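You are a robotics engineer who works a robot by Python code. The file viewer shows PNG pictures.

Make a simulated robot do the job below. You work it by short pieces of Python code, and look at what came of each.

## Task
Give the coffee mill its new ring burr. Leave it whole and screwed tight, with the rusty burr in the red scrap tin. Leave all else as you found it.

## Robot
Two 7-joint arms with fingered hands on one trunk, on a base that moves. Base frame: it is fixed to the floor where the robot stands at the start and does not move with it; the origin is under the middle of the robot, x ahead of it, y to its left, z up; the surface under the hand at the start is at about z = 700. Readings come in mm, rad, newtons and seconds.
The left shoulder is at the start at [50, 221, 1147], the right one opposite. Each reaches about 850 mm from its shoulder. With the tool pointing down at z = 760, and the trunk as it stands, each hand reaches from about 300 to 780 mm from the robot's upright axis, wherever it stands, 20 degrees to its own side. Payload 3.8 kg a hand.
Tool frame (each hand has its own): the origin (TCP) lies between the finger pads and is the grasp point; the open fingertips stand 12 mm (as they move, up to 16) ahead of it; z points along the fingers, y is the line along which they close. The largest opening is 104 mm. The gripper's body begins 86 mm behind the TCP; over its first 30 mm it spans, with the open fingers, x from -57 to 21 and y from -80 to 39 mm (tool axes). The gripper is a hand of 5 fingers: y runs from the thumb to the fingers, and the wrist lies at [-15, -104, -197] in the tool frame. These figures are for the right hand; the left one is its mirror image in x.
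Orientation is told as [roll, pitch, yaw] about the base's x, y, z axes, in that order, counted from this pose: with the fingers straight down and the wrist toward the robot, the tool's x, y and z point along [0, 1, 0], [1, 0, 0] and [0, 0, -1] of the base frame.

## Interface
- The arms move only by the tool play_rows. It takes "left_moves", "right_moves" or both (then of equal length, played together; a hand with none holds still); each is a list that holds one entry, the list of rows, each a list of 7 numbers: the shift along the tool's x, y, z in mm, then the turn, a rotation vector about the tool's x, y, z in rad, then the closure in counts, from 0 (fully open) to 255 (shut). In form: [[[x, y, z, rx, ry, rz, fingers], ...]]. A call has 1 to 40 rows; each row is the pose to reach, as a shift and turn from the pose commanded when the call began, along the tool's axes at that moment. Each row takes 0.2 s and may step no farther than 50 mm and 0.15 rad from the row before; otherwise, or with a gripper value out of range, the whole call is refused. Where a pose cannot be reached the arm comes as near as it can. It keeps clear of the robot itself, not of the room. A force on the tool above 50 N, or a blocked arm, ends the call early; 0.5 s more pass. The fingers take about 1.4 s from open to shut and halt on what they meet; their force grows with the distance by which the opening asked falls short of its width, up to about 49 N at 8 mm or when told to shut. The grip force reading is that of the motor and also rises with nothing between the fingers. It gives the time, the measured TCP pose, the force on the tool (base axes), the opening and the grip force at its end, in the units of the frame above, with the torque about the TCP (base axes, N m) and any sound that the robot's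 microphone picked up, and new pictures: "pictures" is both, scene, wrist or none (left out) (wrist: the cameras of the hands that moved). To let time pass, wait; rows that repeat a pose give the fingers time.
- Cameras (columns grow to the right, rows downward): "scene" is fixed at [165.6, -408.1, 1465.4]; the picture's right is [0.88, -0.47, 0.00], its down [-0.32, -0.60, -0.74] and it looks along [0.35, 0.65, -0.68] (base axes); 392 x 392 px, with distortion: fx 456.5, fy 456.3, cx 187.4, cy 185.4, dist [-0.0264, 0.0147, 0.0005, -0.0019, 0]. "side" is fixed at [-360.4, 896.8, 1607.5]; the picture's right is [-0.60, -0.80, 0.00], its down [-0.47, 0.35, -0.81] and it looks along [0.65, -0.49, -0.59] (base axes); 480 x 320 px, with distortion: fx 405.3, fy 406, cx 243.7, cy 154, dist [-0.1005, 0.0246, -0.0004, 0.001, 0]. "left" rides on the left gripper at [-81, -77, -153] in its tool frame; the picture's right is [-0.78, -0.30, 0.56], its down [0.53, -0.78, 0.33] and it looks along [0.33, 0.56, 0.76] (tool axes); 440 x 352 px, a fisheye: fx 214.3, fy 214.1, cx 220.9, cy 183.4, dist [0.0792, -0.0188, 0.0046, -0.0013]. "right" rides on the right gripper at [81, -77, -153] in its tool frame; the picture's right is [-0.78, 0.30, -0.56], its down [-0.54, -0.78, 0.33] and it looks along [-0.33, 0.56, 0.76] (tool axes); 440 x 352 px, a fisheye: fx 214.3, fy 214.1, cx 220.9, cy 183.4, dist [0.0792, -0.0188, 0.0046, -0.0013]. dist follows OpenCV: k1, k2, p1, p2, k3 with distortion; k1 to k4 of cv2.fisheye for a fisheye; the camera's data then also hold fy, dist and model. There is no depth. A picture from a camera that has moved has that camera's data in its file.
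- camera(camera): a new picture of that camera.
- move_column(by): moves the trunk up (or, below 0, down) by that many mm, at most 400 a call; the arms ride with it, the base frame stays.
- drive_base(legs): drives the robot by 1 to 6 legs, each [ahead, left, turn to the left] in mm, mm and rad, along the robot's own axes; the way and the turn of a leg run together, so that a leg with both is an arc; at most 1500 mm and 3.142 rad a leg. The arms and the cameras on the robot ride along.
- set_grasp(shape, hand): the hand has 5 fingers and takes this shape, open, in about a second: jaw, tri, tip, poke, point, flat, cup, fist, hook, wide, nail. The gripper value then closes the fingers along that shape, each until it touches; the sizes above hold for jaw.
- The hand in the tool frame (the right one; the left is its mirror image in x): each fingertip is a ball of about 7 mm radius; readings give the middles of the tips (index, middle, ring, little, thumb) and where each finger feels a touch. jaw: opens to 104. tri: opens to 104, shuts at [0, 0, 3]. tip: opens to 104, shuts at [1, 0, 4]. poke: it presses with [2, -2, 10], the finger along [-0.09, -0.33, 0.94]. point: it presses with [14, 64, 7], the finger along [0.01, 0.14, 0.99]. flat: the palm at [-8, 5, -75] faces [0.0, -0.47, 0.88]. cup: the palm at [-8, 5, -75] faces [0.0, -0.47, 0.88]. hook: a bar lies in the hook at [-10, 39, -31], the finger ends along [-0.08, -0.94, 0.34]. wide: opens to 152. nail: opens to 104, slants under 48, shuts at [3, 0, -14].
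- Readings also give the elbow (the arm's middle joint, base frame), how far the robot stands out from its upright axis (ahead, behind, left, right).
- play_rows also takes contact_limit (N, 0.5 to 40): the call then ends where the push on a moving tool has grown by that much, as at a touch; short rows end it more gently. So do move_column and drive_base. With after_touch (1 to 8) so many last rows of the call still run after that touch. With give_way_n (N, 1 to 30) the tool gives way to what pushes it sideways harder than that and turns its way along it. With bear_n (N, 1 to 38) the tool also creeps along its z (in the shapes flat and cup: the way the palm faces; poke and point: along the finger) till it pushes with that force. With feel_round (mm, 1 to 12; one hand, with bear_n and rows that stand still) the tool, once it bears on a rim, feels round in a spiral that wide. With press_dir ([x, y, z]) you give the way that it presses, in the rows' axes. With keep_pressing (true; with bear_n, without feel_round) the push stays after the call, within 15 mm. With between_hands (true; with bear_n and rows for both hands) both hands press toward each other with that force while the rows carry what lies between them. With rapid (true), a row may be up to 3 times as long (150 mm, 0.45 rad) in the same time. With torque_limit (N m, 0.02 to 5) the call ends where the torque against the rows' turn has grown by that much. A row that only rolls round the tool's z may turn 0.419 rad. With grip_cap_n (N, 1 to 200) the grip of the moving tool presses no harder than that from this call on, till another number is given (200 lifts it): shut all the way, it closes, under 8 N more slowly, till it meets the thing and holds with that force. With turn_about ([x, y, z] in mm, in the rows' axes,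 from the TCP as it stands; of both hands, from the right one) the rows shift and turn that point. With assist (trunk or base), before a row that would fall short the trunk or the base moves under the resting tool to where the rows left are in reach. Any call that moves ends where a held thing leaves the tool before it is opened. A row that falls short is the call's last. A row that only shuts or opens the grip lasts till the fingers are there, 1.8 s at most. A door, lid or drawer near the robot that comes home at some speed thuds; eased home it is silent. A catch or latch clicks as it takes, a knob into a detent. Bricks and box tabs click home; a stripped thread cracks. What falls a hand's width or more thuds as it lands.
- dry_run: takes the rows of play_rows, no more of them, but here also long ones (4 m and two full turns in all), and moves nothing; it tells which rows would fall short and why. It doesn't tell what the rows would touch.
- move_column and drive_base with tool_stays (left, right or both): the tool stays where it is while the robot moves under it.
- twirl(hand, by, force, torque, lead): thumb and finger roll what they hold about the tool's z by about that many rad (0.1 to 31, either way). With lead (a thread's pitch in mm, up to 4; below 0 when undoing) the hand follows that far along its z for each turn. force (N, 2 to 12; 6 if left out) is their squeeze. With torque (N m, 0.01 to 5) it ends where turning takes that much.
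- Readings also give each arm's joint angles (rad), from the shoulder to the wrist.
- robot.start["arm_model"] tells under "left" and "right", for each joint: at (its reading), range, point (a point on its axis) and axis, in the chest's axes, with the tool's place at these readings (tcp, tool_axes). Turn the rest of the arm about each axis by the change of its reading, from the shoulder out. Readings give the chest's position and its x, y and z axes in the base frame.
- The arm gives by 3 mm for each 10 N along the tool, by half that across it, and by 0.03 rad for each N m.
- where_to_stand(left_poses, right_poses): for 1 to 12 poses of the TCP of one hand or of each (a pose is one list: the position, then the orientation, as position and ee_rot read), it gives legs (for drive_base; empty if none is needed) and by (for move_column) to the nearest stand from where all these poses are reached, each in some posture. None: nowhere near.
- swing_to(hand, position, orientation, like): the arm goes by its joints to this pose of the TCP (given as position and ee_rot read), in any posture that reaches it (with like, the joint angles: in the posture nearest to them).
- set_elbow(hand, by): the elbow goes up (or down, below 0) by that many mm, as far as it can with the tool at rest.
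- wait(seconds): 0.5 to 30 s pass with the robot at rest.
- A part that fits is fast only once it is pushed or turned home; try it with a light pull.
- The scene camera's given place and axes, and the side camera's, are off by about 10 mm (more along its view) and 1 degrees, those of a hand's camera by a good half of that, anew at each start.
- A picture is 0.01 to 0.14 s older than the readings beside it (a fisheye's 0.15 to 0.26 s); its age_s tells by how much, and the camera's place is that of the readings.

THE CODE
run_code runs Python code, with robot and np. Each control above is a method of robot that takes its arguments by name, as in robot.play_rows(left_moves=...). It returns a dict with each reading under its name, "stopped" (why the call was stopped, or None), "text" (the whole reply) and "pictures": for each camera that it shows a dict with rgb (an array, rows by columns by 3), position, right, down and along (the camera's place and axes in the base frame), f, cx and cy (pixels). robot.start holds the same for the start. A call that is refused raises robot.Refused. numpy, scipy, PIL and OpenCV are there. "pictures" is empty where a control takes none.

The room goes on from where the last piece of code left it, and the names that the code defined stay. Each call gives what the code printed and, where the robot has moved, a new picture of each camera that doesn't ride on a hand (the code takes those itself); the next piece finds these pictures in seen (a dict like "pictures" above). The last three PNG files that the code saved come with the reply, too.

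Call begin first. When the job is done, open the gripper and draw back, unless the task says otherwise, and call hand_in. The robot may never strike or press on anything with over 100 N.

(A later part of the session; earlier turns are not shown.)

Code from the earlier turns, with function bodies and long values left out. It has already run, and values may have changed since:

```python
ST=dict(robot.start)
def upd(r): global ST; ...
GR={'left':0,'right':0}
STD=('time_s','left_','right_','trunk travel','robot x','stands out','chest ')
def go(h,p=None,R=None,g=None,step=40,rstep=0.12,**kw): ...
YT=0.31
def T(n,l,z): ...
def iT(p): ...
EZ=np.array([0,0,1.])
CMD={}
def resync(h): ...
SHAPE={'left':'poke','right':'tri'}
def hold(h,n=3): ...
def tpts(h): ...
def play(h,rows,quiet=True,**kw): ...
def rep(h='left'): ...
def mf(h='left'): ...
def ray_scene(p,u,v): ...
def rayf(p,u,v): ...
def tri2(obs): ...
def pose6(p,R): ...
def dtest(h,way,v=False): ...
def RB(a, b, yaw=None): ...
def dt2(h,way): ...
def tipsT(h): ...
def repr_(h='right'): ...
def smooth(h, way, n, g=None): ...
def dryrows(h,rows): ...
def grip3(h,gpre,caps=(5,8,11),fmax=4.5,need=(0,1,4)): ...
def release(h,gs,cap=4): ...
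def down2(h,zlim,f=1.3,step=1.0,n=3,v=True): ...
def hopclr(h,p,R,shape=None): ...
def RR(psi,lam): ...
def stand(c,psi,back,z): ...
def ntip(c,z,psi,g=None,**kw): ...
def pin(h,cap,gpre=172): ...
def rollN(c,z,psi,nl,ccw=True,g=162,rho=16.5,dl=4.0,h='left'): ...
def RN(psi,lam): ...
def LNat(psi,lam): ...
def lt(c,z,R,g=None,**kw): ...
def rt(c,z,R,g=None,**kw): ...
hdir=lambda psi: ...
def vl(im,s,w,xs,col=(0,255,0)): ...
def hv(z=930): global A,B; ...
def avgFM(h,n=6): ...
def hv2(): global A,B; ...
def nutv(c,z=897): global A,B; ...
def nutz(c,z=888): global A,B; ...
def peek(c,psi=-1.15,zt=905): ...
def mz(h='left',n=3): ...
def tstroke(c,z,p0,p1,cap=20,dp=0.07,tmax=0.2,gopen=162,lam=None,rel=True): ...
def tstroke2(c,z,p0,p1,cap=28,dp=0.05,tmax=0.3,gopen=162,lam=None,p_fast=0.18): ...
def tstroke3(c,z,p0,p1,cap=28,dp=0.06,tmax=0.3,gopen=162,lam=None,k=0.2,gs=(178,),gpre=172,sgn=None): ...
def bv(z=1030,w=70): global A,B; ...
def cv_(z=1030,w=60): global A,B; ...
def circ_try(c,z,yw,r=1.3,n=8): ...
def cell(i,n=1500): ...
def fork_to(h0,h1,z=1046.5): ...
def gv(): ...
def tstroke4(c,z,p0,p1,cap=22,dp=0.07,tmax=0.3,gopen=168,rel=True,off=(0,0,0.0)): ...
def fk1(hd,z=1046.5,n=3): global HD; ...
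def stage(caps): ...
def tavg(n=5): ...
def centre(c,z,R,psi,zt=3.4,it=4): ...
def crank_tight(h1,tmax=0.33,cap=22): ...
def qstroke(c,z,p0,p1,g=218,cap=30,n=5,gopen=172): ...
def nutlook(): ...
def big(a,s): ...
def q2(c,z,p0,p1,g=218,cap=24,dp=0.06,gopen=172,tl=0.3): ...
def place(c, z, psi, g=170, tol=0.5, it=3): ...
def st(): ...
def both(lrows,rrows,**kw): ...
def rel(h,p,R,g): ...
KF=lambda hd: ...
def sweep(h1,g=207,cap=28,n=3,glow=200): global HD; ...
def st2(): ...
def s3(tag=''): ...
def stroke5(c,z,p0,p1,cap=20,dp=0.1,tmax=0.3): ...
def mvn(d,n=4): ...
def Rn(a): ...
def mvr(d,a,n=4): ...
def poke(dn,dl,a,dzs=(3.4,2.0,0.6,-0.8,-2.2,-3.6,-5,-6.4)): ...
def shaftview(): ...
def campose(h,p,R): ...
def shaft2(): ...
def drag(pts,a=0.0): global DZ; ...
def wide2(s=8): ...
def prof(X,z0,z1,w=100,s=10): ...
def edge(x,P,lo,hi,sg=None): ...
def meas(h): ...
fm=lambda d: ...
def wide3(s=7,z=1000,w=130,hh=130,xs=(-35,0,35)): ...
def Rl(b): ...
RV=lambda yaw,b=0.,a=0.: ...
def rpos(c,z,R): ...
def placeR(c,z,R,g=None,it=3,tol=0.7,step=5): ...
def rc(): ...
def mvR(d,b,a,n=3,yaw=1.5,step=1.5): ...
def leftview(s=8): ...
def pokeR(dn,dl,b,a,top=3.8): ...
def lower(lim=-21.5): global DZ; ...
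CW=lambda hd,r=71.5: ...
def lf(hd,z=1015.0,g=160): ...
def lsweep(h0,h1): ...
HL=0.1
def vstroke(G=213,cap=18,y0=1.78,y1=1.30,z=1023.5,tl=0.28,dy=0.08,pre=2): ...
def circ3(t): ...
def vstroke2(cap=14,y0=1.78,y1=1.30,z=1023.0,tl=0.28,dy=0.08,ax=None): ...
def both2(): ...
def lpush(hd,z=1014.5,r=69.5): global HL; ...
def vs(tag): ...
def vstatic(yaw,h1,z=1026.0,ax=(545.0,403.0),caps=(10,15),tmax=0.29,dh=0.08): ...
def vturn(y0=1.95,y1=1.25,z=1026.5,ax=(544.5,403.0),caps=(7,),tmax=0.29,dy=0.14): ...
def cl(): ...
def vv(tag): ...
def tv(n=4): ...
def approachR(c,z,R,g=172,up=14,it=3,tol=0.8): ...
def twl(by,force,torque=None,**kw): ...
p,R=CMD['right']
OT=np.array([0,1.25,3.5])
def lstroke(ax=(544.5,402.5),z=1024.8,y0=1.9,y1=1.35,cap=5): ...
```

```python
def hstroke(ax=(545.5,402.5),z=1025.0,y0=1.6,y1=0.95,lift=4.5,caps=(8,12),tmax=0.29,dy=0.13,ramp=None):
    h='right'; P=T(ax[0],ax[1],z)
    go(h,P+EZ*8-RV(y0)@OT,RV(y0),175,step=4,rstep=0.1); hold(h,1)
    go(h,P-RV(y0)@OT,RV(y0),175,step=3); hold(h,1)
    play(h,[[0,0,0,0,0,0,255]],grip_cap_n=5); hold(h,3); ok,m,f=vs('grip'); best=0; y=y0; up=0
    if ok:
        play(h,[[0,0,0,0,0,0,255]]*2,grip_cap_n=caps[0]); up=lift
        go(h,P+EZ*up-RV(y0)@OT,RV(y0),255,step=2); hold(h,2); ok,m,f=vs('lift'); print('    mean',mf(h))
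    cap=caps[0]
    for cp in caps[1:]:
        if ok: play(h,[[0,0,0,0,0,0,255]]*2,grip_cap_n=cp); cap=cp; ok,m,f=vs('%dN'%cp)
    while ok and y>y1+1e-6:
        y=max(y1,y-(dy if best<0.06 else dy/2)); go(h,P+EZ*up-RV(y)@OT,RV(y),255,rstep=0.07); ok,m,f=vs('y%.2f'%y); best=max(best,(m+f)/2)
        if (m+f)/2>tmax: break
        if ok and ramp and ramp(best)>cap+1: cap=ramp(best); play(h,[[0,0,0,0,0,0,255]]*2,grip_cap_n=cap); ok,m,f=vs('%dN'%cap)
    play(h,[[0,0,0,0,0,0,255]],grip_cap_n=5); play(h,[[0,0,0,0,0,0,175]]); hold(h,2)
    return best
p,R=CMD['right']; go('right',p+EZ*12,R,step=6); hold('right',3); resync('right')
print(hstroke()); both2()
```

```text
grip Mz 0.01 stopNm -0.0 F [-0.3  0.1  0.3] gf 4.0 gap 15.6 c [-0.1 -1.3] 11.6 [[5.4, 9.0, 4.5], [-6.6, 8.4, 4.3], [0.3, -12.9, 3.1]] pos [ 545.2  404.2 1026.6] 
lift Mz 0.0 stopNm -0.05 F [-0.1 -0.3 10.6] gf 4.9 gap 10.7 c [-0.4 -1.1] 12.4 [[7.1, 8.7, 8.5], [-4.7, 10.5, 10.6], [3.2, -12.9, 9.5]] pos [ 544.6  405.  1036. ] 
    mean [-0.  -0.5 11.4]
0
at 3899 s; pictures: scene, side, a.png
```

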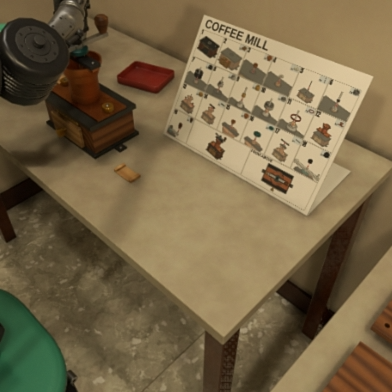

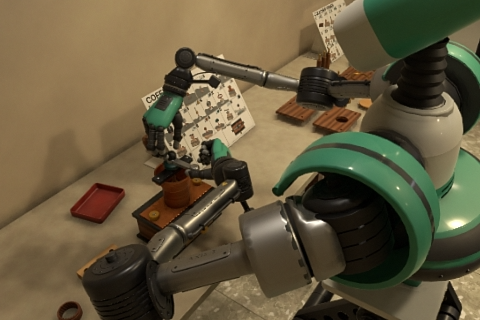

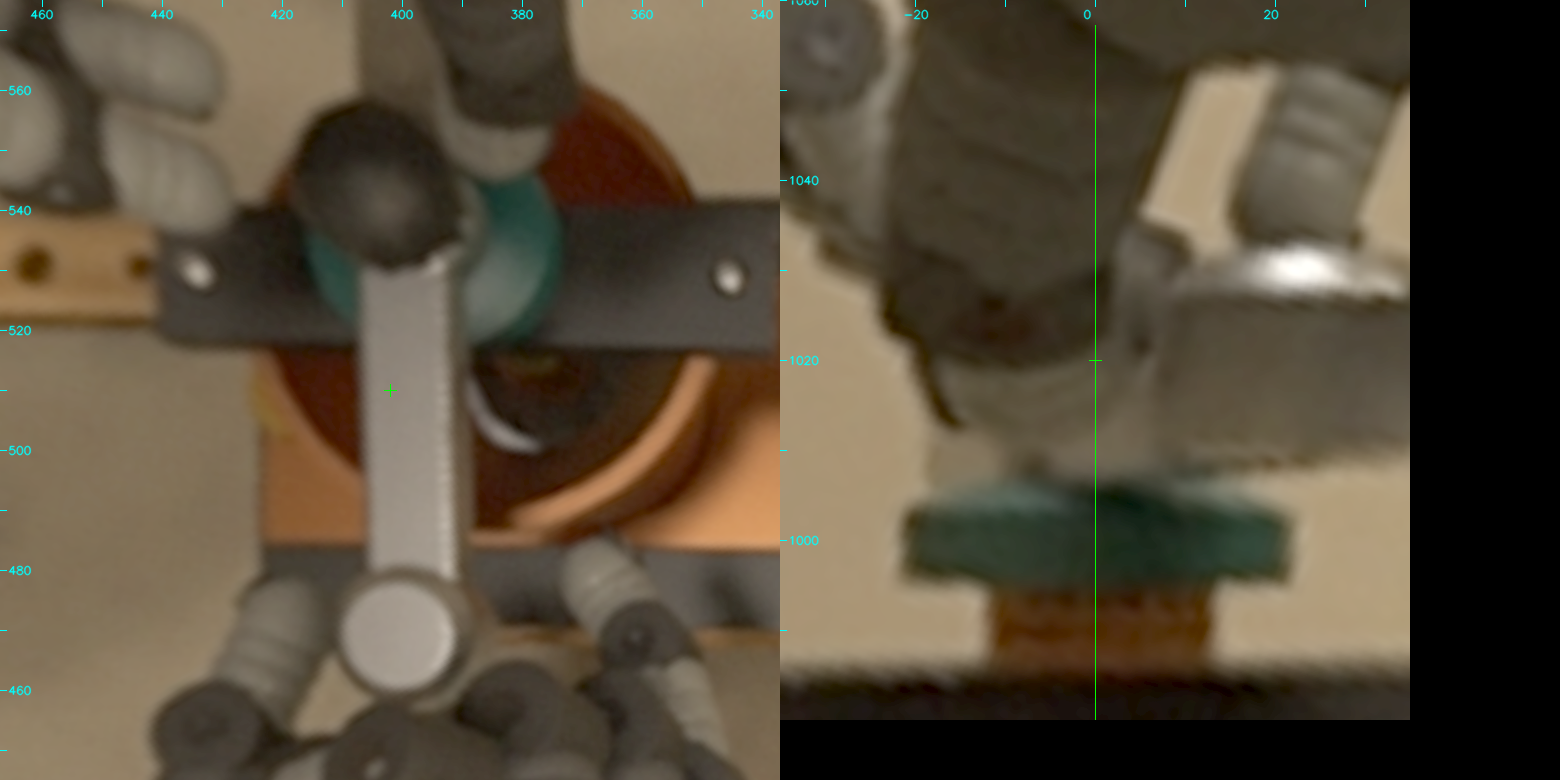

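```python
p,R=CMD['right']; go('right',p+EZ*10,R,step=6); hold('right',3); resync('right')
Y0=1.58; R1=RV(Y0)
go('right',rpos((544.5,402.5),1031,R1),R1,172,step=5); hold('right',1)
r=go('right',rpos((544.5,402.5),1022.3,R1),R1,172,step=3,contact_limit=2.5); hold('right',2); print(rc(),mf('right'))
cr=placeR((544.5,402.5),1022.3,R1,step=3,it=2); print(cr,rc(),mf('right'))
play('right',[[0,0,0,0,0,0,255]],grip_cap_n=5); hold('right',3); ok,m,f=vs('grip'); print(mf('right'))
if ok:
    play('right',[[0,0,0,0,0,0,255]]*2,grip_cap_n=9); hold('right',1); ok,m,f=vs('9N')
    for dz in (2,4,6):
        if not ok: break
        go('right',T(*(cr+[0,0,dz]))-R1@OT,R1,255,step=2); hold('right',2); ok,m,f=vs('lift%d'%dz); print('   ',mf('right'))
both2()
```

```text
[ 545.5  403.4 1021.2] [-0.2  0.2 -0.2]
[ 542.5  401.5 1023.7] [ 545.9  402.8 1021.6] [0.2 0.2 0.1]
grip Mz -0.01 stopNm 0.0 F [0.1 1.1 0.6] gf 4.2 gap 17.1 c [0.3 0.1] 12.3 [[5.8, 11.1, 4.7], [-7.1, 9.9, 4.0], [1.5, -12.1, 2.9]] pos [ 545.8  403.1 1021.7] 
[0.  1.  0.2]
9N Mz 0.02 stopNm 0.0 F [0.6 0.6 1.4] gf 6.3 gap 16.6 c [1.5 0.2] 12.0 [[8.2, 10.1, 3.3], [-5.3, 10.1, 7.5], [0.9, -11.8, 2.3]] pos [ 544.4  401.7 1022. ] 
lift2 Mz 0.0 stopNm 0.07 F [-0.6  0.5  0.1] gf 6.6 gap 12.4 c [-0.9 -0. ] 12.3 [[7.6, 8.9, 3.4], [-5.9, 11.2, 7.2], [-0.3, -12.3, 2.5]] pos [ 543.3  402.7 1024.2] 
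    [-0.3  0.2 -0.1]
lift4 Mz -0.02 stopNm -0.01 F [-0.4 -0.7 -3. ] gf 9.5 gap 11.6 c [-1.2  0.3] 13.0 [[7.9, 9.6, 4.1], [-7.0, 11.9, 6.8], [-0.3, -12.7, 2.2]] pos [ 545.   402.  1025.5] 
    [-0.4 -0.3 -2.6]
lift6 Mz -0.02 stopNm -0.01 F [-1.2  0.1 -3.1] gf 9.3 gap 11.6 c [-1.2  0.4] 13.1 [[8.4, 9.3, 3.4], [-7.1, 12.1, 6.1], [0.3, -12.6, 1.5]] pos [ 543.4  402.1 1026.2] 
    [-0.7 -0.4 -2.5]
at 3913 s; pictures: scene, side, a.png
```

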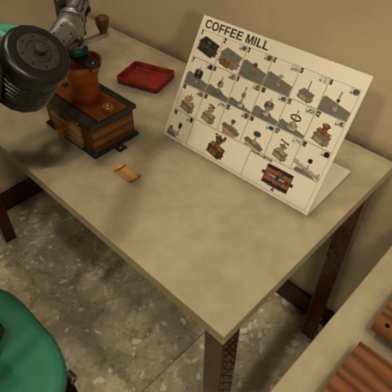

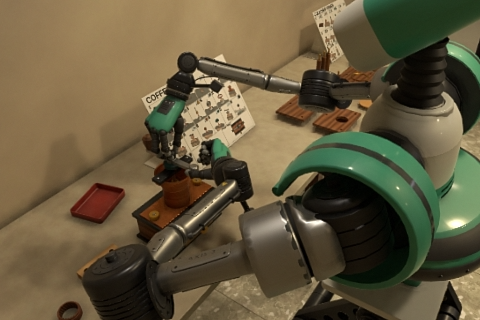

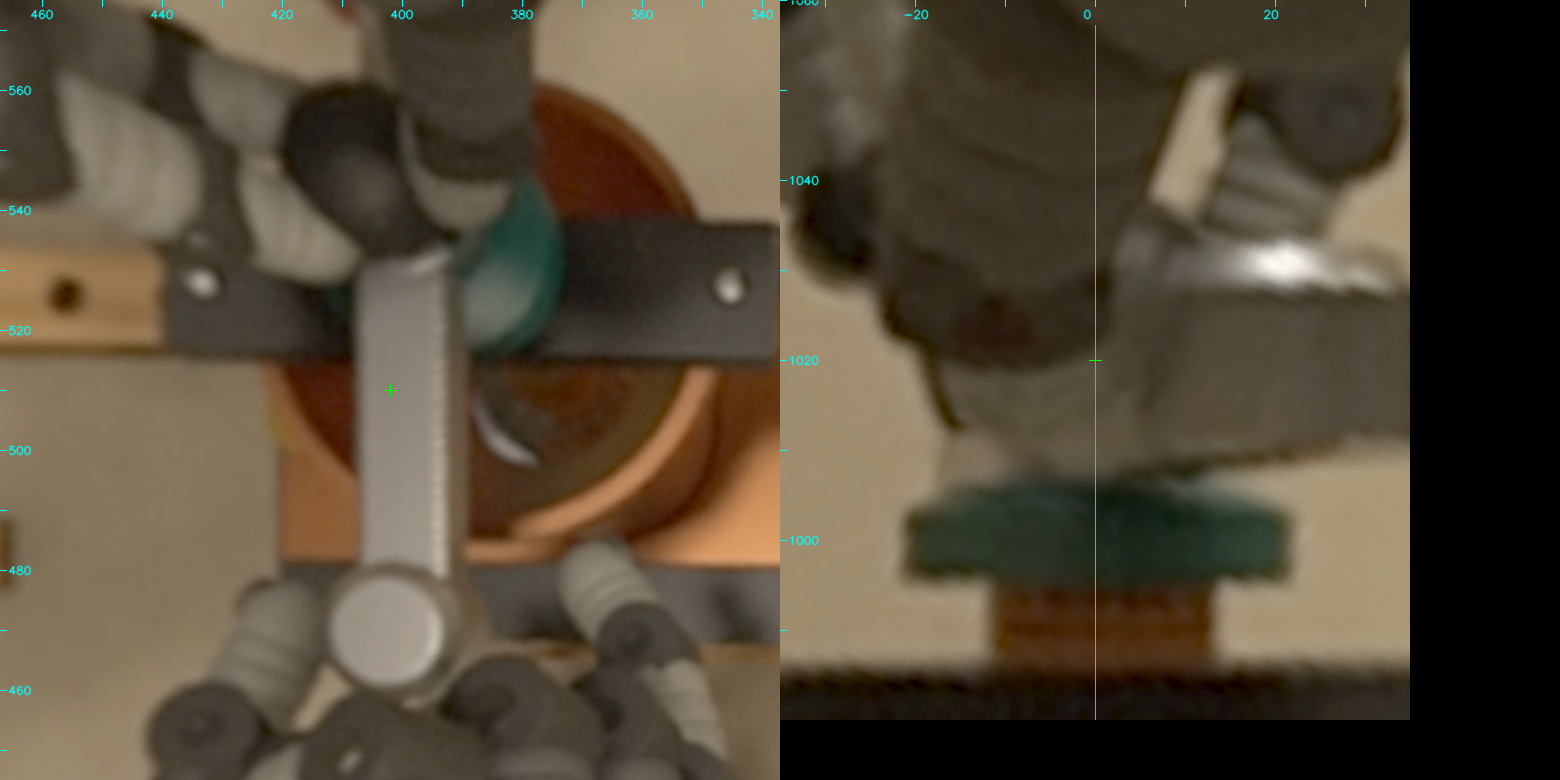

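```python
def vs(tag):
    t=tpts('right'); LF=iT(ST['left_ft_force']); F=iT(ST['right_ft_force']); ok=all(t[k] is not None for k in (0,1,4)); c=r_=None
    f=float(LF[1]*np.cos(HL-0.13)-LF[0]*np.sin(HL-0.13))*0.072
    if ok:
        c,r_=circ3(t); zt=np.mean([t[k][2] for k in (0,4)]); ok=abs(c[0])<4.5 and r_>10.3 and zt<6 and np.linalg.norm(F)<8
    print(tag,'Mz',ST['right_moment'][2],'stopNm',round(f,2),'F',F.round(1),'gf',ST['right_grip_force'],'gap',ST['right_finger_gap'],'c',None if c is None else c.round(1),None if r_ is None else round(r_,1),[t[k] for k in (0,1,4)],'pos',rc().round(1),ST.get('stopped') or '')
    return ok,ST['right_moment'][2],f
UP=9.0; Y=Y0
go('right',T(*(cr+[0,0,UP]))-R1@OT,R1,255,step=2); hold('right',2); ok,m,f=vs('lift'); print(mf('right'))
play('right',[[0,0,0,0,0,0,255]]*2,grip_cap_n=12); ok,m,f=vs('12N')
while ok and Y>0.85:
    Y-=0.12; go('right',T(*(cr+[0,0,UP]))-RV(Y)@OT,RV(Y),255,rstep=0.06); hold('right',2); ok,m,f=vs('y%.2f'%Y); print('     LF',mf('left'),'RF',mf('right'))
    if mf('left')[1]*0.072>0.07: break
both2()
```

```text
lift Mz -0.03 stopNm 0.02 F [-1.5 -0.1 -0.9] gf 8.9 gap 10.0 c None None [[4.9, 8.1, 8.5], None, None] pos [ 543.5  403.7 1030.5] 
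[-1.4  0.2 -1.1]
12N Mz -0.04 stopNm 0.05 F [-2.5  1.4  4.4] gf 11.7 gap 9.2 c [-5.5 -1. ] 12.5 [[4.2, 6.9, 10.6], [-4.8, 11.5, 12.2], [-3.7, -13.3, 9.7]] pos [ 541.7  404.4 1033. ]
at 3915 s; pictures: scene, side, a.png
```

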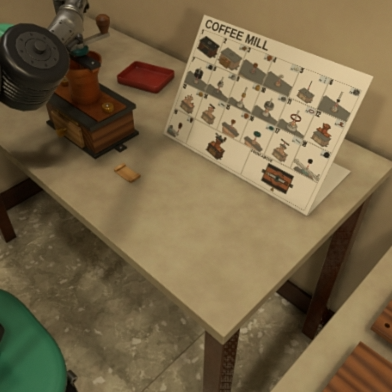

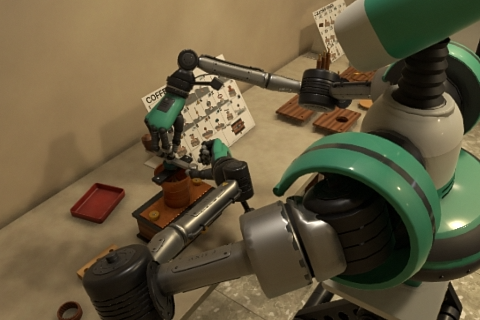

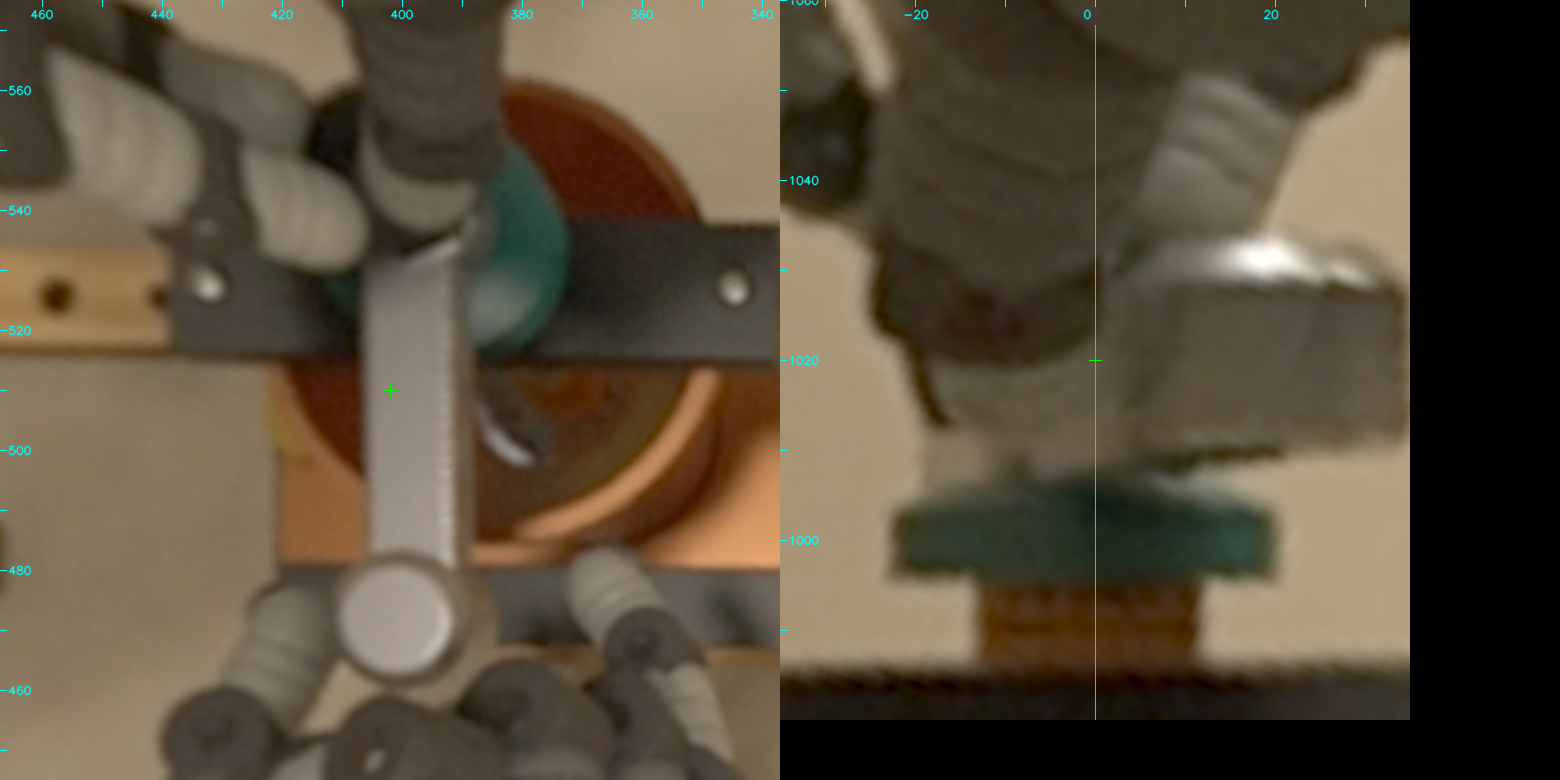

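```python
hold('right',2); vs('now'); print(mf('right'),mf('left'))
for k in range(5):
    t=tpts('right')
    if sum(x is not None for x in t)<2 or np.linalg.norm(mf('right'))>18: break
    Y-=0.12; go('right',T(*(cr+[1.5,0,UP-2]))-RV(Y)@OT,RV(Y),255,rstep=0.06,step=1); hold('right',2); vs('y%.2f'%Y); print('     LF',mf('left'),'RF',mf('right'))
both2()
```

```text
now Mz 0.01 stopNm 0.02 F [-2.7  1.2  3.8] gf 12.2 gap 9.1 c [-5.8 -0.4] 13.2 [[5.1, 7.0, 10.9], [-5.1, 12.8, 12.4], [-4.6, -13.5, 10.1]] pos [ 541.6  404.4 1033. ] 
[-2.6  0.5  4.4] [0.  0.3 0.3]
y1.46 Mz 0.01 stopNm -0.0 F [-5.8  1.   6.1] gf 12.1 gap 8.4 c [-5.  -0.5] 12.8 [[5.8, 6.4, 9.5], [-4.9, 12.3, 11.5], [-4.5, -13.2, 10.2]] pos [ 542.5  404.9 1033.2] 
     LF [-0.5  0.3  0.2] RF [-5.5  0.3  6.2]
y1.34 Mz 0.05 stopNm 0.03 F [-5.5  1.3  7.3] gf 11.8 gap 8.3 c [-5.7  0.3] 12.1 [[4.7, 6.4, 10.1], [-5.0, 12.4, 11.0], [-4.9, -11.7, 9.1]] pos [ 542.3  405.3 1033.1] 
     LF [ 0.   0.1 -0. ] RF [-4.7  1.4  7.2]
y1.22 Mz 0.01 stopNm 0.01 F [-2.8  3.8  6.2] gf 12.3 gap 9.1 c [-4.2  1.8] 9.7 [[5.2, 4.3, 9.5], [-7.3, 11.0, 11.0], [-2.1, -7.7, 5.5]] pos [ 543.   405.6 1035.6] 
     LF [-0.1  0.1 -0.1] RF [-3.3  3.5  7.5]
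y1.10 Mz 0.05 stopNm 0.04 F [-4.7  2.   7. ] gf 12.1 gap 1.1 c None None [None, None, None] pos [ 540.5  405.4 1036.7] 
     LF [ 0.2  0.3 -0.1] RF [-4.4 -1.2 11.7]
at 3922 s; pictures: scene, side, a.png
```

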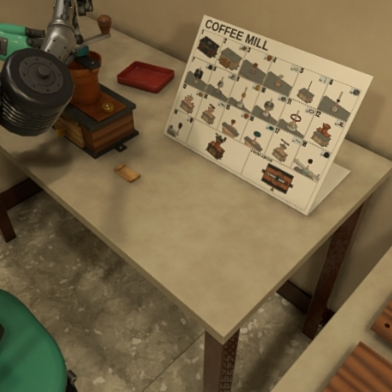

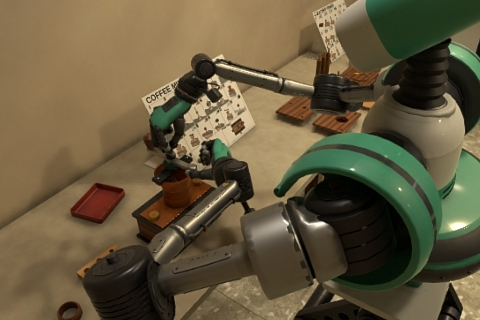

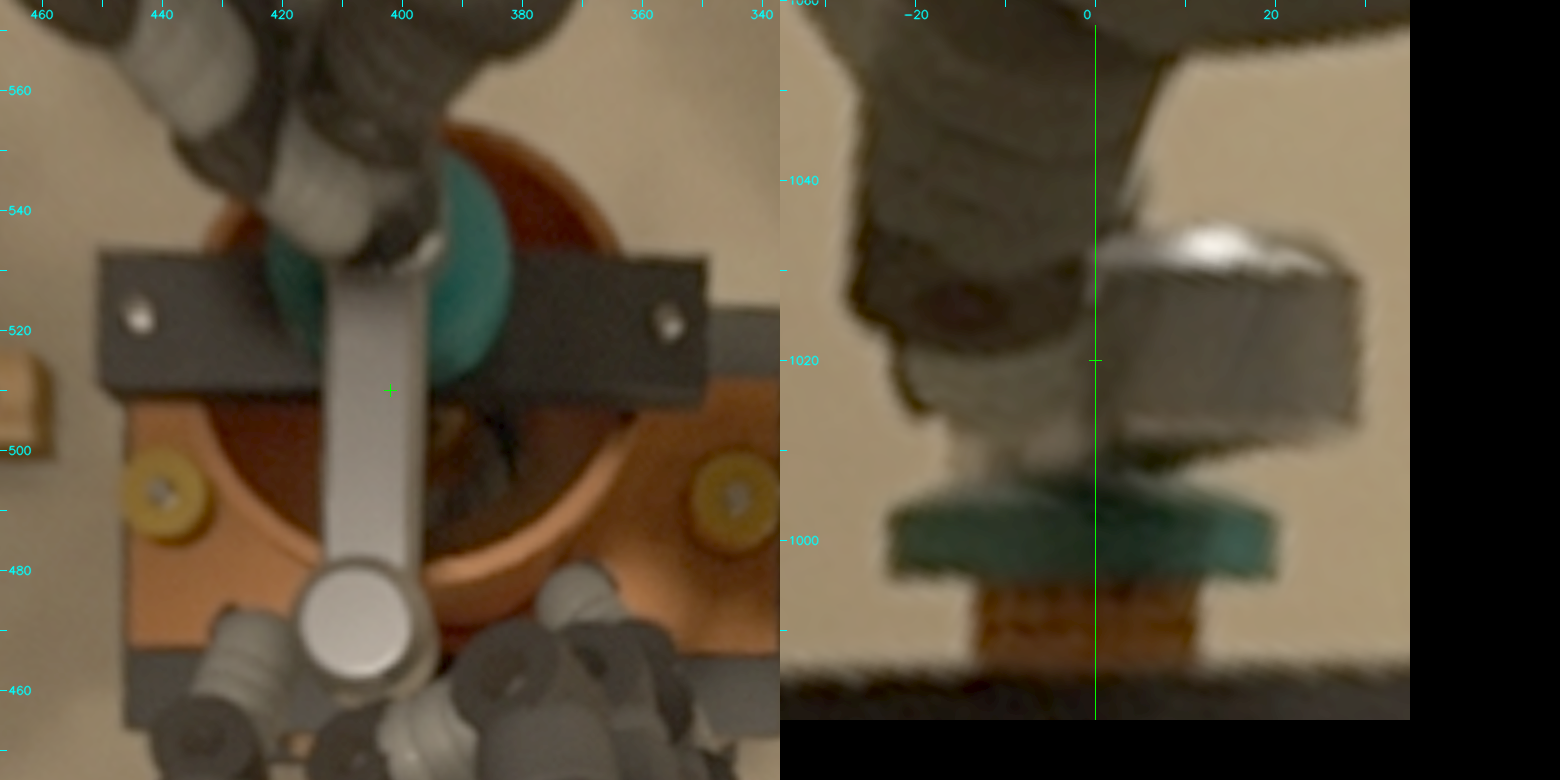

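```python
p,R=CMD['right']; go('right',p+EZ*22,R,255,step=6); hold('right',1); play('right',[[0,0,0,0,0,0,190]],grip_cap_n=30); hold('right',2); resync('right')
go('right',rpos((544,403),1050,RV(2.1)),RV(2.1),222,step=5,rstep=0.1); hold('right',3); resync('right'); repr_('right')
r=go('right',rpos((544,403),1030,RV(2.1)),RV(2.1),222,step=2,contact_limit=3); hold('right',2); repr_('right'); print(rc())
r=play('right',[[0,0,0,0,0,0,222]]*8,bear_n=8); hold('right',2); repr_('right'); print(rc())
both2()
```

```text
>> stopped in row 4 (right hand): the held thing left the tool; the commanded pose is now the measured one
3929.6 tcp [ 548.6  398.7 1054.7] d [0. 0. 0.] mF [ 0.2 -0.2  0.2] M [-0.01, 0.01, 0.0] gap 13.9 gf 0.1 tips [[8.5, 14.1, 3.9], [-9.3, 14.0, 3.9], [0.2, -15.2, 2.8]] 
     touch [] 
   >> stopped in row 10 (right hand): the force on the tool changed by as much as was asked; the commanded pose now lies on the row's line, as far along as the tool got
3932.7 tcp [ 544.3  401.1 1038.9] d [0.  0.  0.1] mF [ 0.3 -0.2  1.6] M [-0.04, -0.06, 0.01] gap 13.4 gf 0.0 tips [[8.5, 14.1, 3.9], [-9.3, 14.0, 3.9], [0.2, -15.2, 2.8]] 
     touch [(1, [-5.5, 11.1, 11.3]), (4, [0.0, -10.3, 7.2])] 
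[ 543.7  402.2 1035.4]
3935.8 tcp [ 543.8  402.6 1036.6] d [0.7 0.9 0.4] mF [-0.4  0.6  4.7] M [-0.02, 0.0, -0.06] gap 13.4 gf 2.7 tips [[9.0, 13.2, 4.3], [-9.3, 11.7, 4.8], [0.6, -13.1, 3.0]] 
     touch [(0, [6.5, 9.0, 6.4]), (1, [-5.9, 7.9, 6.0]), (4, [0.1, -12.9, 7.1])] 
[ 543.2  403.7 1033.1]
at 3936 s; pictures: scene, side, a.png
```

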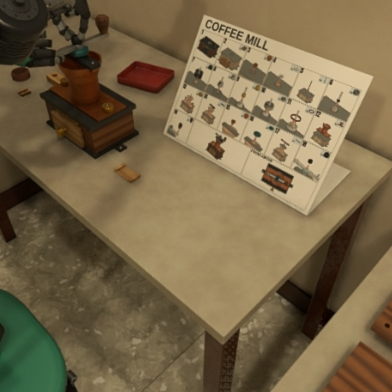

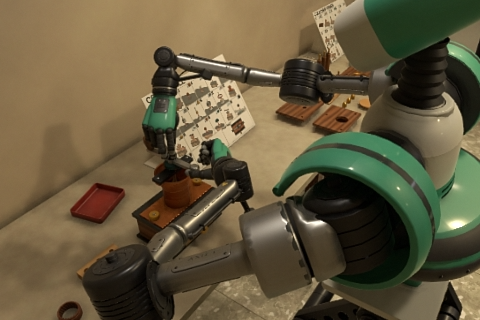

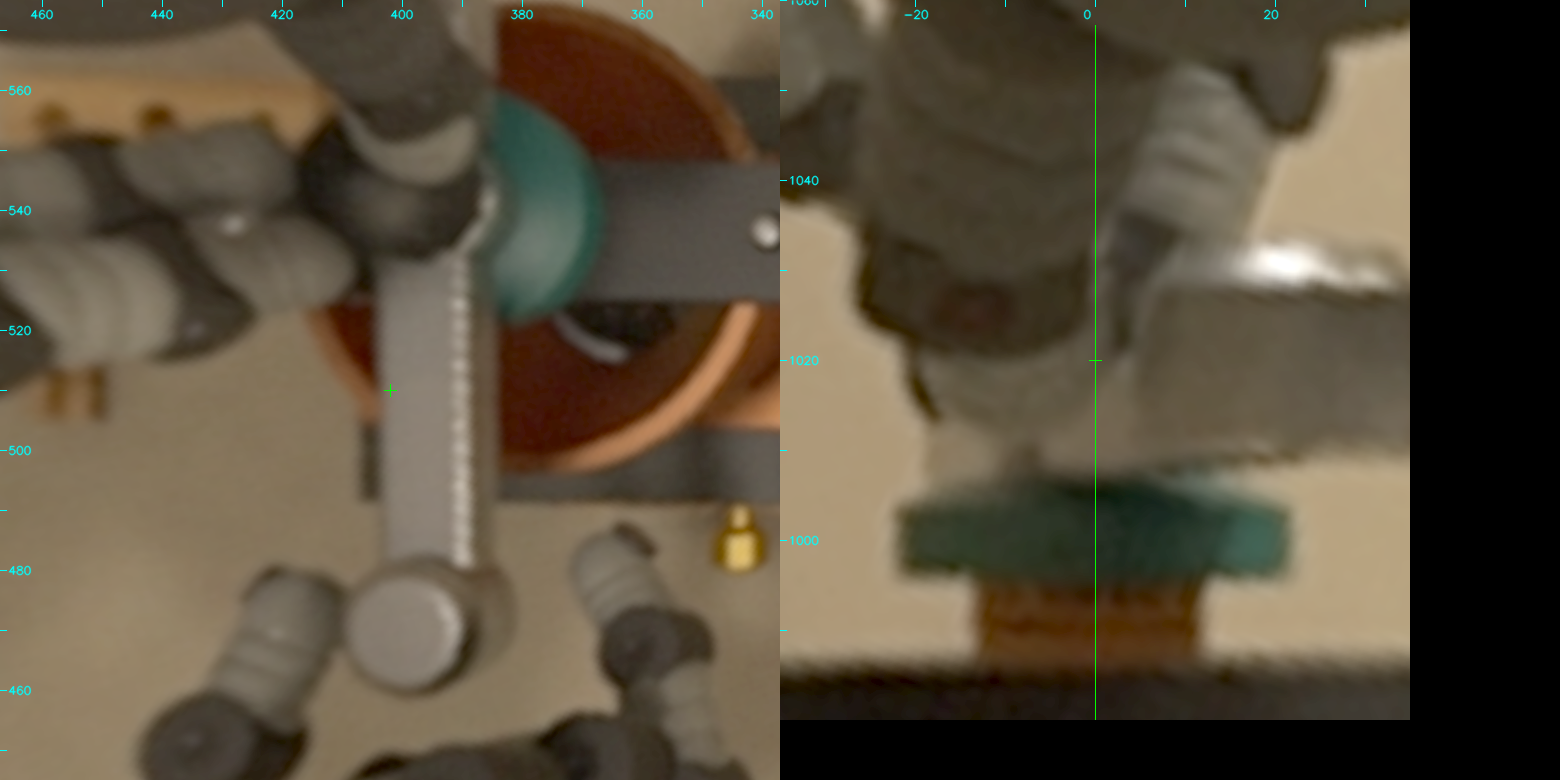

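```python
def twist(dth,bear,g=222,step=0.1,tl=0.28,tail=3,**kw):
    n=max(1,int(round(abs(dth)/step))); rows=[[0,0,0,0,0,dth*k/n,g] for k in range(1,n+1)]
    r=play('right',rows+rows[-1:]*tail,bear_n=bear,torque_limit=tl,**kw)
    ok,m,f=vs('yaw%.2f'%(ST['right_ee_rot'][2]-YT)); print('     mean LF',mf('left'),'RF',mf('right'),tpts('left')[4]); return ok,m,f
twist(0.5,10); twist(0.5,10)
both2()
```

```text
yaw1.61 Mz 0.0 stopNm 0.03 F [ 0.9 -1.1 10.4] gf 4.9 gap 15.1 c [ 1.3 -0.5] 11.1 [[7.4, 8.8, 4.6], [-5.5, 8.3, 7.2], [-0.8, -11.4, 4.6]] pos [ 543.3  404.  1032.7] 
     mean LF [-0.2  0.2  0. ] RF [ 1.  -0.4 10.2] None
yaw1.10 Mz 0.01 stopNm -0.03 F [ 1.4 -0.6 10.9] gf 2.3 gap 13.9 c [ 1.8 -0.8] 11.5 [[7.4, 9.2, 5.7], [-4.8, 8.6, 5.6], [-1.1, -11.9, 5.1]] pos [ 546.   403.  1031.9] 
     mean LF [-0.2  0.4  0.4] RF [ 0.3 -0.5  9.7] None
at 3940 s; pictures: scene, side, a.png
```

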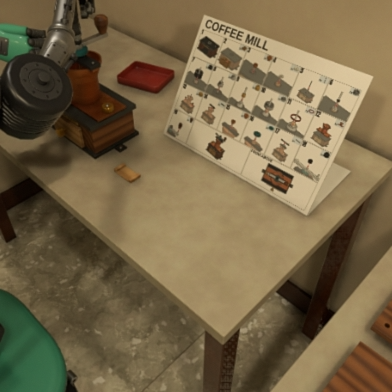

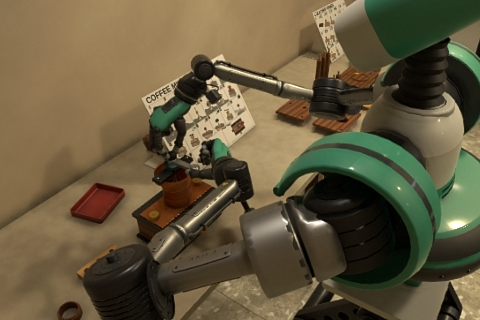

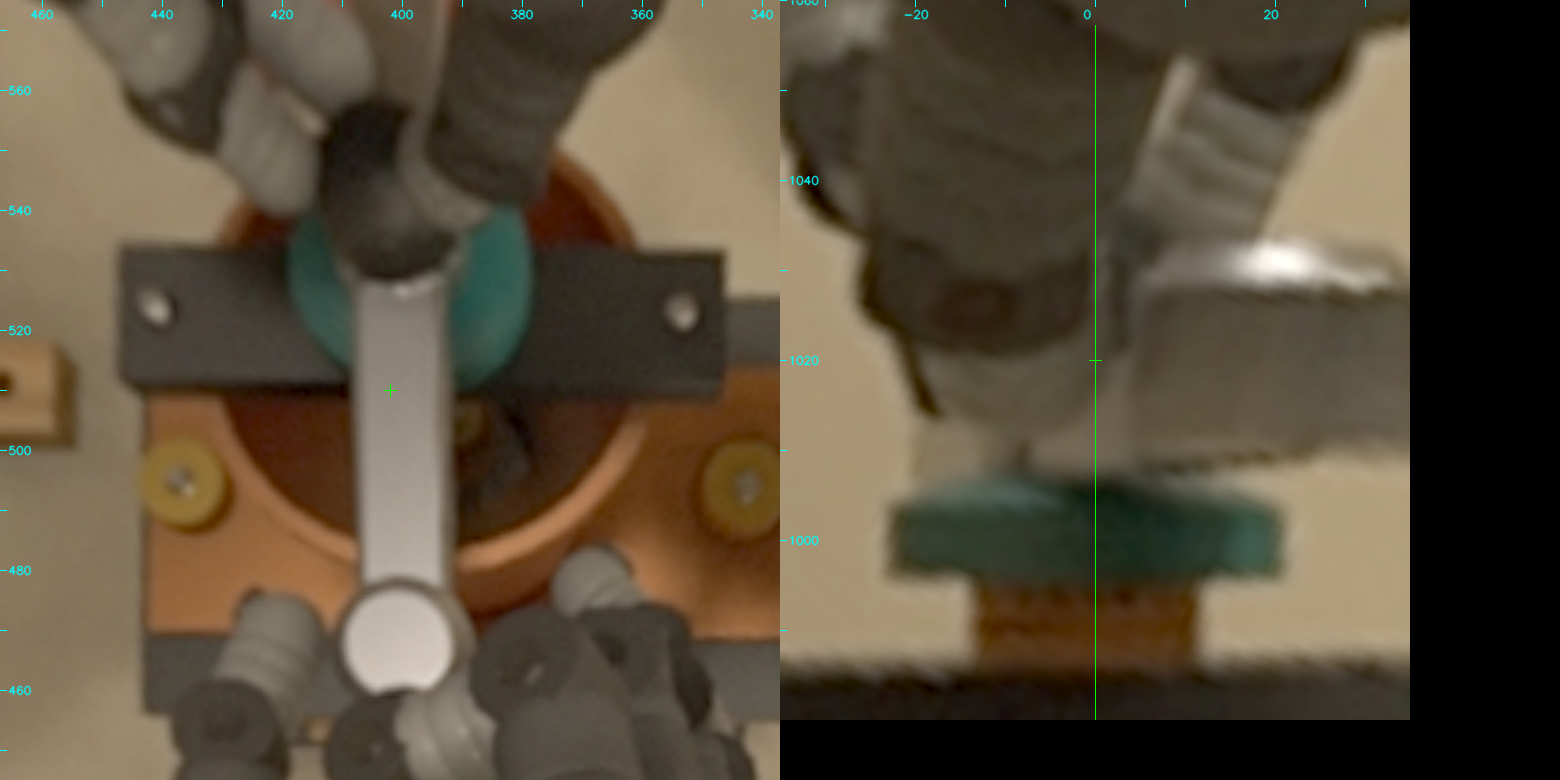

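```python
CN_=np.array([544.0,403.0])
def cycle(bear=10,y0=2.1,parts=(0.5,0.5),g=222,zc=1034.5,tl=0.28,thr=0.05):
    p,R=CMD['right']; go('right',p+EZ*11,R,g,step=5); hold('right',2); resync('right')
    go('right',rpos(CN_,1043.5,RV(y0)),RV(y0),g,step=5,rstep=0.14); hold('right',1)
    go('right',rpos(CN_,zc,RV(y0)),RV(y0),g,step=3); 
    play('right',[[0,0,0,0,0,0,g]]*5,bear_n=bear); ok,m,f=vs('seat')
    t=tpts('right')
    if sum(x is not None for x in t)<3: return None
    best=0
    for d in parts:
        ok,m,f=twist(d,bear,g,tl=tl); fm_=mf('left')[1]*0.072; best=max(best,fm_)
        if fm_>thr or ST.get('stopped'): break
    return best
for i in range(4):
    b=cycle(); print('== cycle',i,b)
    if b is None or b>0.05: break
both2()
```

```text
>> stopped in row 3 (right hand): the held thing left the tool; the commanded pose is now the measured one
seat Mz 0.01 stopNm -0.02 F [0.2 0.3 2.7] gf 0.0 gap 15.4 c [ 1.6 -1.3] 12.7 [[7.3, 10.1, 5.3], [-5.0, 9.6, 4.5], [-1.0, -13.7, 2.8]] pos [ 543.6  401.5 1027.9] 
yaw1.59 Mz 0.01 stopNm 0.01 F [-0.9  0.2  1.4] gf 0.0 gap 12.2 c None None [None, None, None] pos [ 544.   402.8 1014.6] 
     mean LF [0.3 0.1 0.2] RF [ 0.8 -0.   5.9] None
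yaw1.10 Mz 0.1 stopNm 0.15 F [-0.6 -0.  12.7] gf 11.6 gap 15.9 c None None [None, None, None] pos [ 544.1  404.4 1012.6] 
     mean LF [-0.3  1.5 -0.1] RF [-0.1  0.   9.5] None
== cycle 0 0.10835430919051958
at 3951 s; pictures: scene, side, a.png
```

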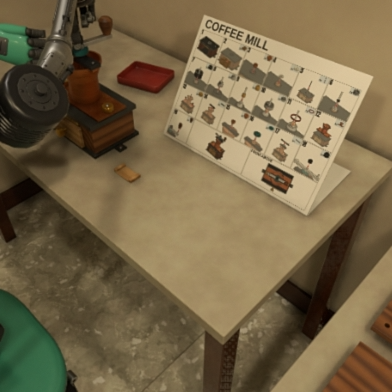

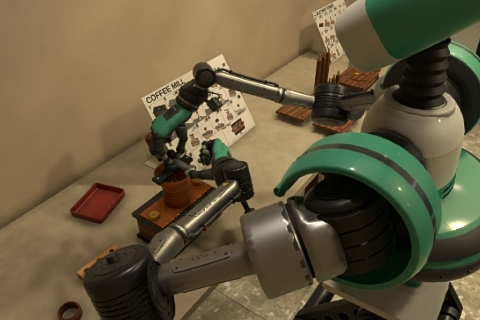

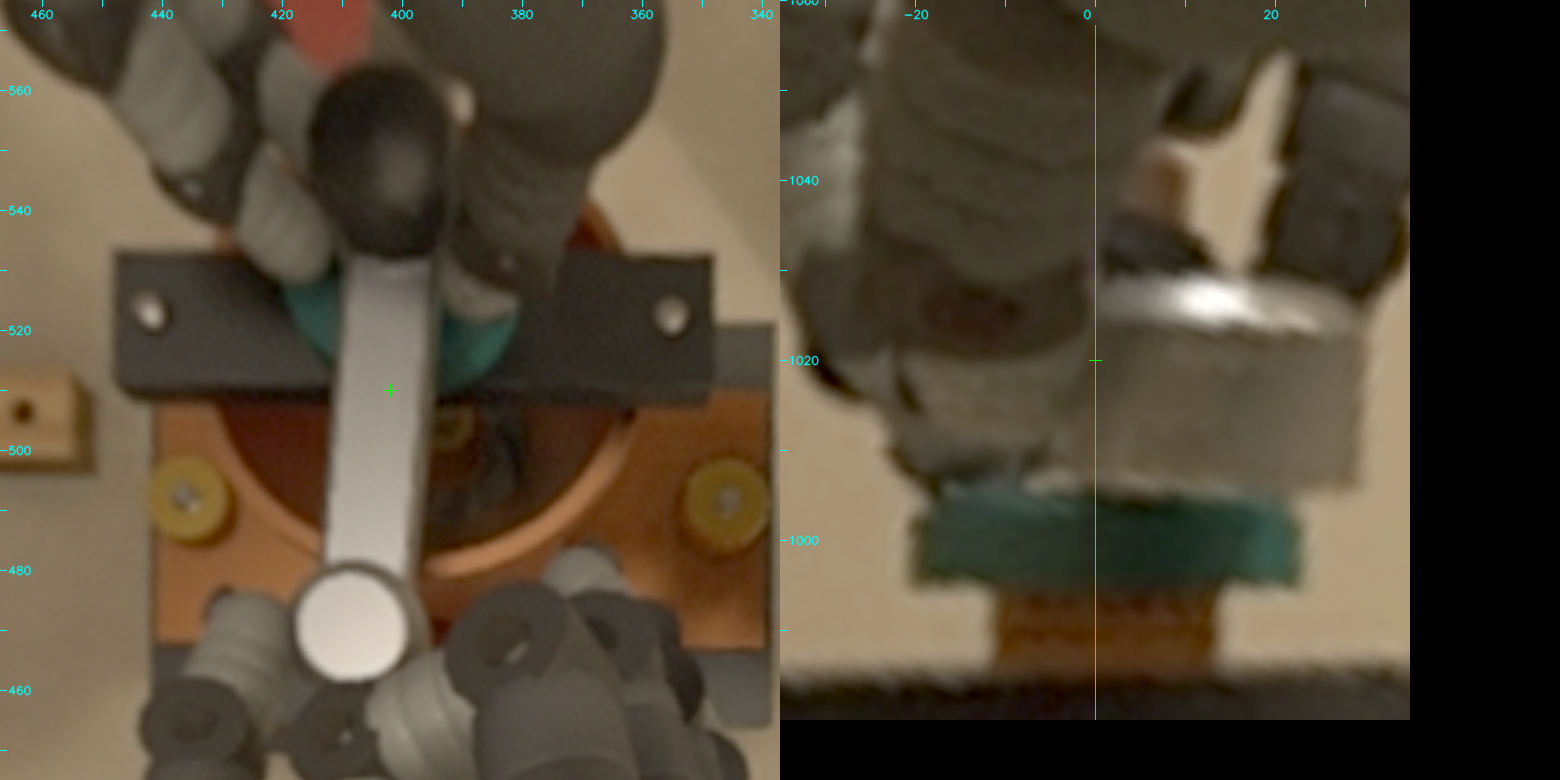

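```python
resync('right'); p,R=CMD['right']
go('right',p+EZ*3,RV(1.35),222,step=2,rstep=0.06); play('right',[[0,0,0,0,0,0,170]]); hold('right',1); repr_('right')
p,R=CMD['right']; go('right',p+EZ*32,RV(1.5),170,step=5,contact_limit=3); hold('right',3); resync('right'); repr_('right')
both2()
```

```text
3957.1 tcp [ 544.2  402.8 1016.5] d [ 0.7 -0.4 -2.6] mF [0.2 0.3 0.1] M [0.01, 0.0, -0.02] gap 33.0 gf 0.1 tips [[8.9, 24.6, 3.9], [-9.0, 25.0, 4.4], [-0.6, -24.4, 3.3]] 
     touch [] 
3959.7 tcp [ 543.5  401.1 1044.2] d [0. 0. 0.] mF [-0.3  0.  -0.2] M [-0.01, 0.02, 0.0] gap 33.0 gf 0.1 tips [[8.9, 24.6, 3.9], [-9.0, 25.0, 4.4], [-0.6, -24.4, 3.3]] 
     touch []
at 3960 s; pictures: scene, side, a.png
```

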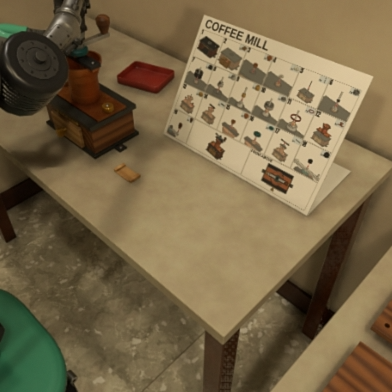

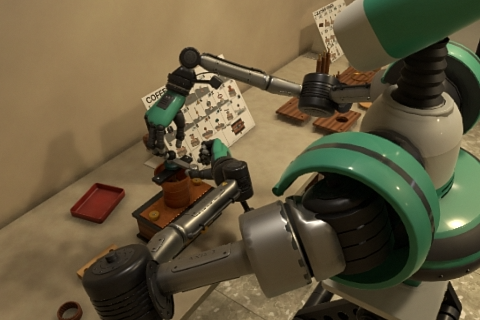

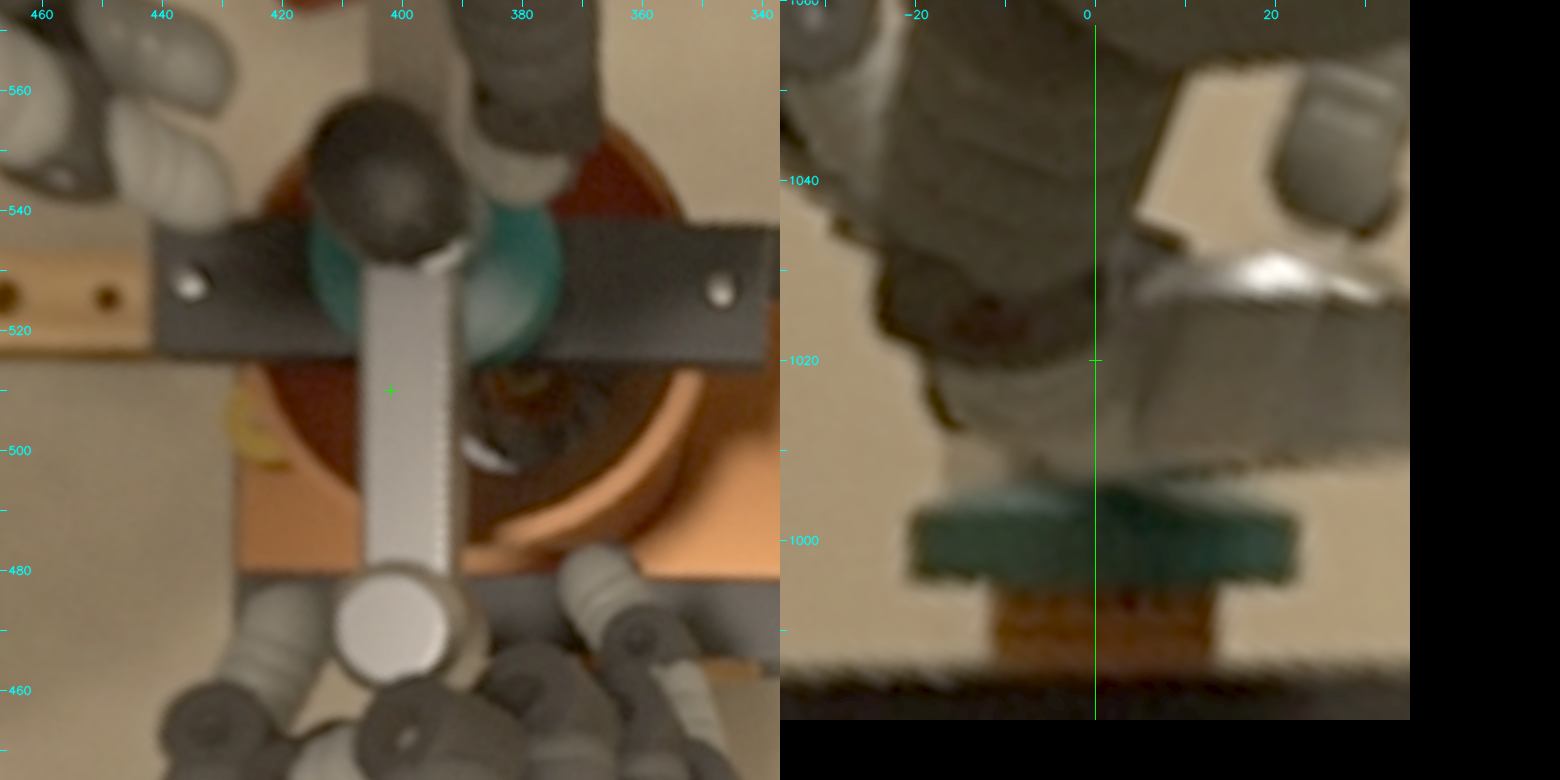

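```python
GQ=238
def cycle(bear=10,y0=2.1,parts=(0.5,0.5),g=None,zc=1038.5,tl=0.28,thr=0.05):
    g=g or GQ
    for k in range(2):
        p,R=CMD['right']; z=iT(p)[2]
        if z<1049: go('right',p+EZ*(1050-z),R,GR['right'],step=5); hold('right',1); resync('right')
    go('right',rpos(CN_,1047,RV(y0)),RV(y0),g,step=5,rstep=0.14,grip_cap_n=45); hold('right',1)
    go('right',rpos(CN_,zc,RV(y0)),RV(y0),g,step=3); 
    play('right',[[0,0,0,0,0,0,g]]*6,bear_n=bear); ok,m,f=vs('seat')
    best=0
    for d in parts:
        if rc()[2]<1029.5 or np.linalg.norm(rc()[:2]-CN_)>6: print('off'); return None
        ok,m,f=twist(d,bear,g,tl=tl); fm_=mf('left')[1]*0.072; best=max(best,fm_)
        if fm_>thr or ST.get('stopped'): break
    return best
b=cycle(); print(b); both2()
```

```text
seat Mz -0.01 stopNm -0.04 F [1.  1.2 9.2] gf 0.0 gap 7.1 c None None [None, [-5.7, 8.7, 12.7], [-0.5, -9.4, 7.8]] pos [ 544.6  404.1 1037.2] 
yaw1.60 Mz 0.01 stopNm 0.1 F [-0.8 -1.3 10.2] gf 0.1 gap 6.1 c [ 0.2 -1.1] 10.7 [[6.5, 7.6, 8.5], [-7.1, 6.7, 10.6], [0.3, -11.8, 6.7]] pos [ 544.9  403.7 1037.3] 
     mean LF [-0.2 -0.1  0.2] RF [0.7 0.6 9.6] None
yaw1.10 Mz 0.04 stopNm 0.01 F [-0.2  0.4  8.3] gf 6.2 gap 8.9 c [-0.1 -1.3] 11.3 [[6.4, 7.9, 6.9], [-5.7, 8.5, 9.4], [-1.2, -12.5, 5.7]] pos [ 545.   404.3 1033.6] 
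     mean LF [-0.2  0.1  0. ] RF [0.4 0.7 6.8] None
0.010097927945566574
at 3970 s; pictures: scene, side, a.png
```

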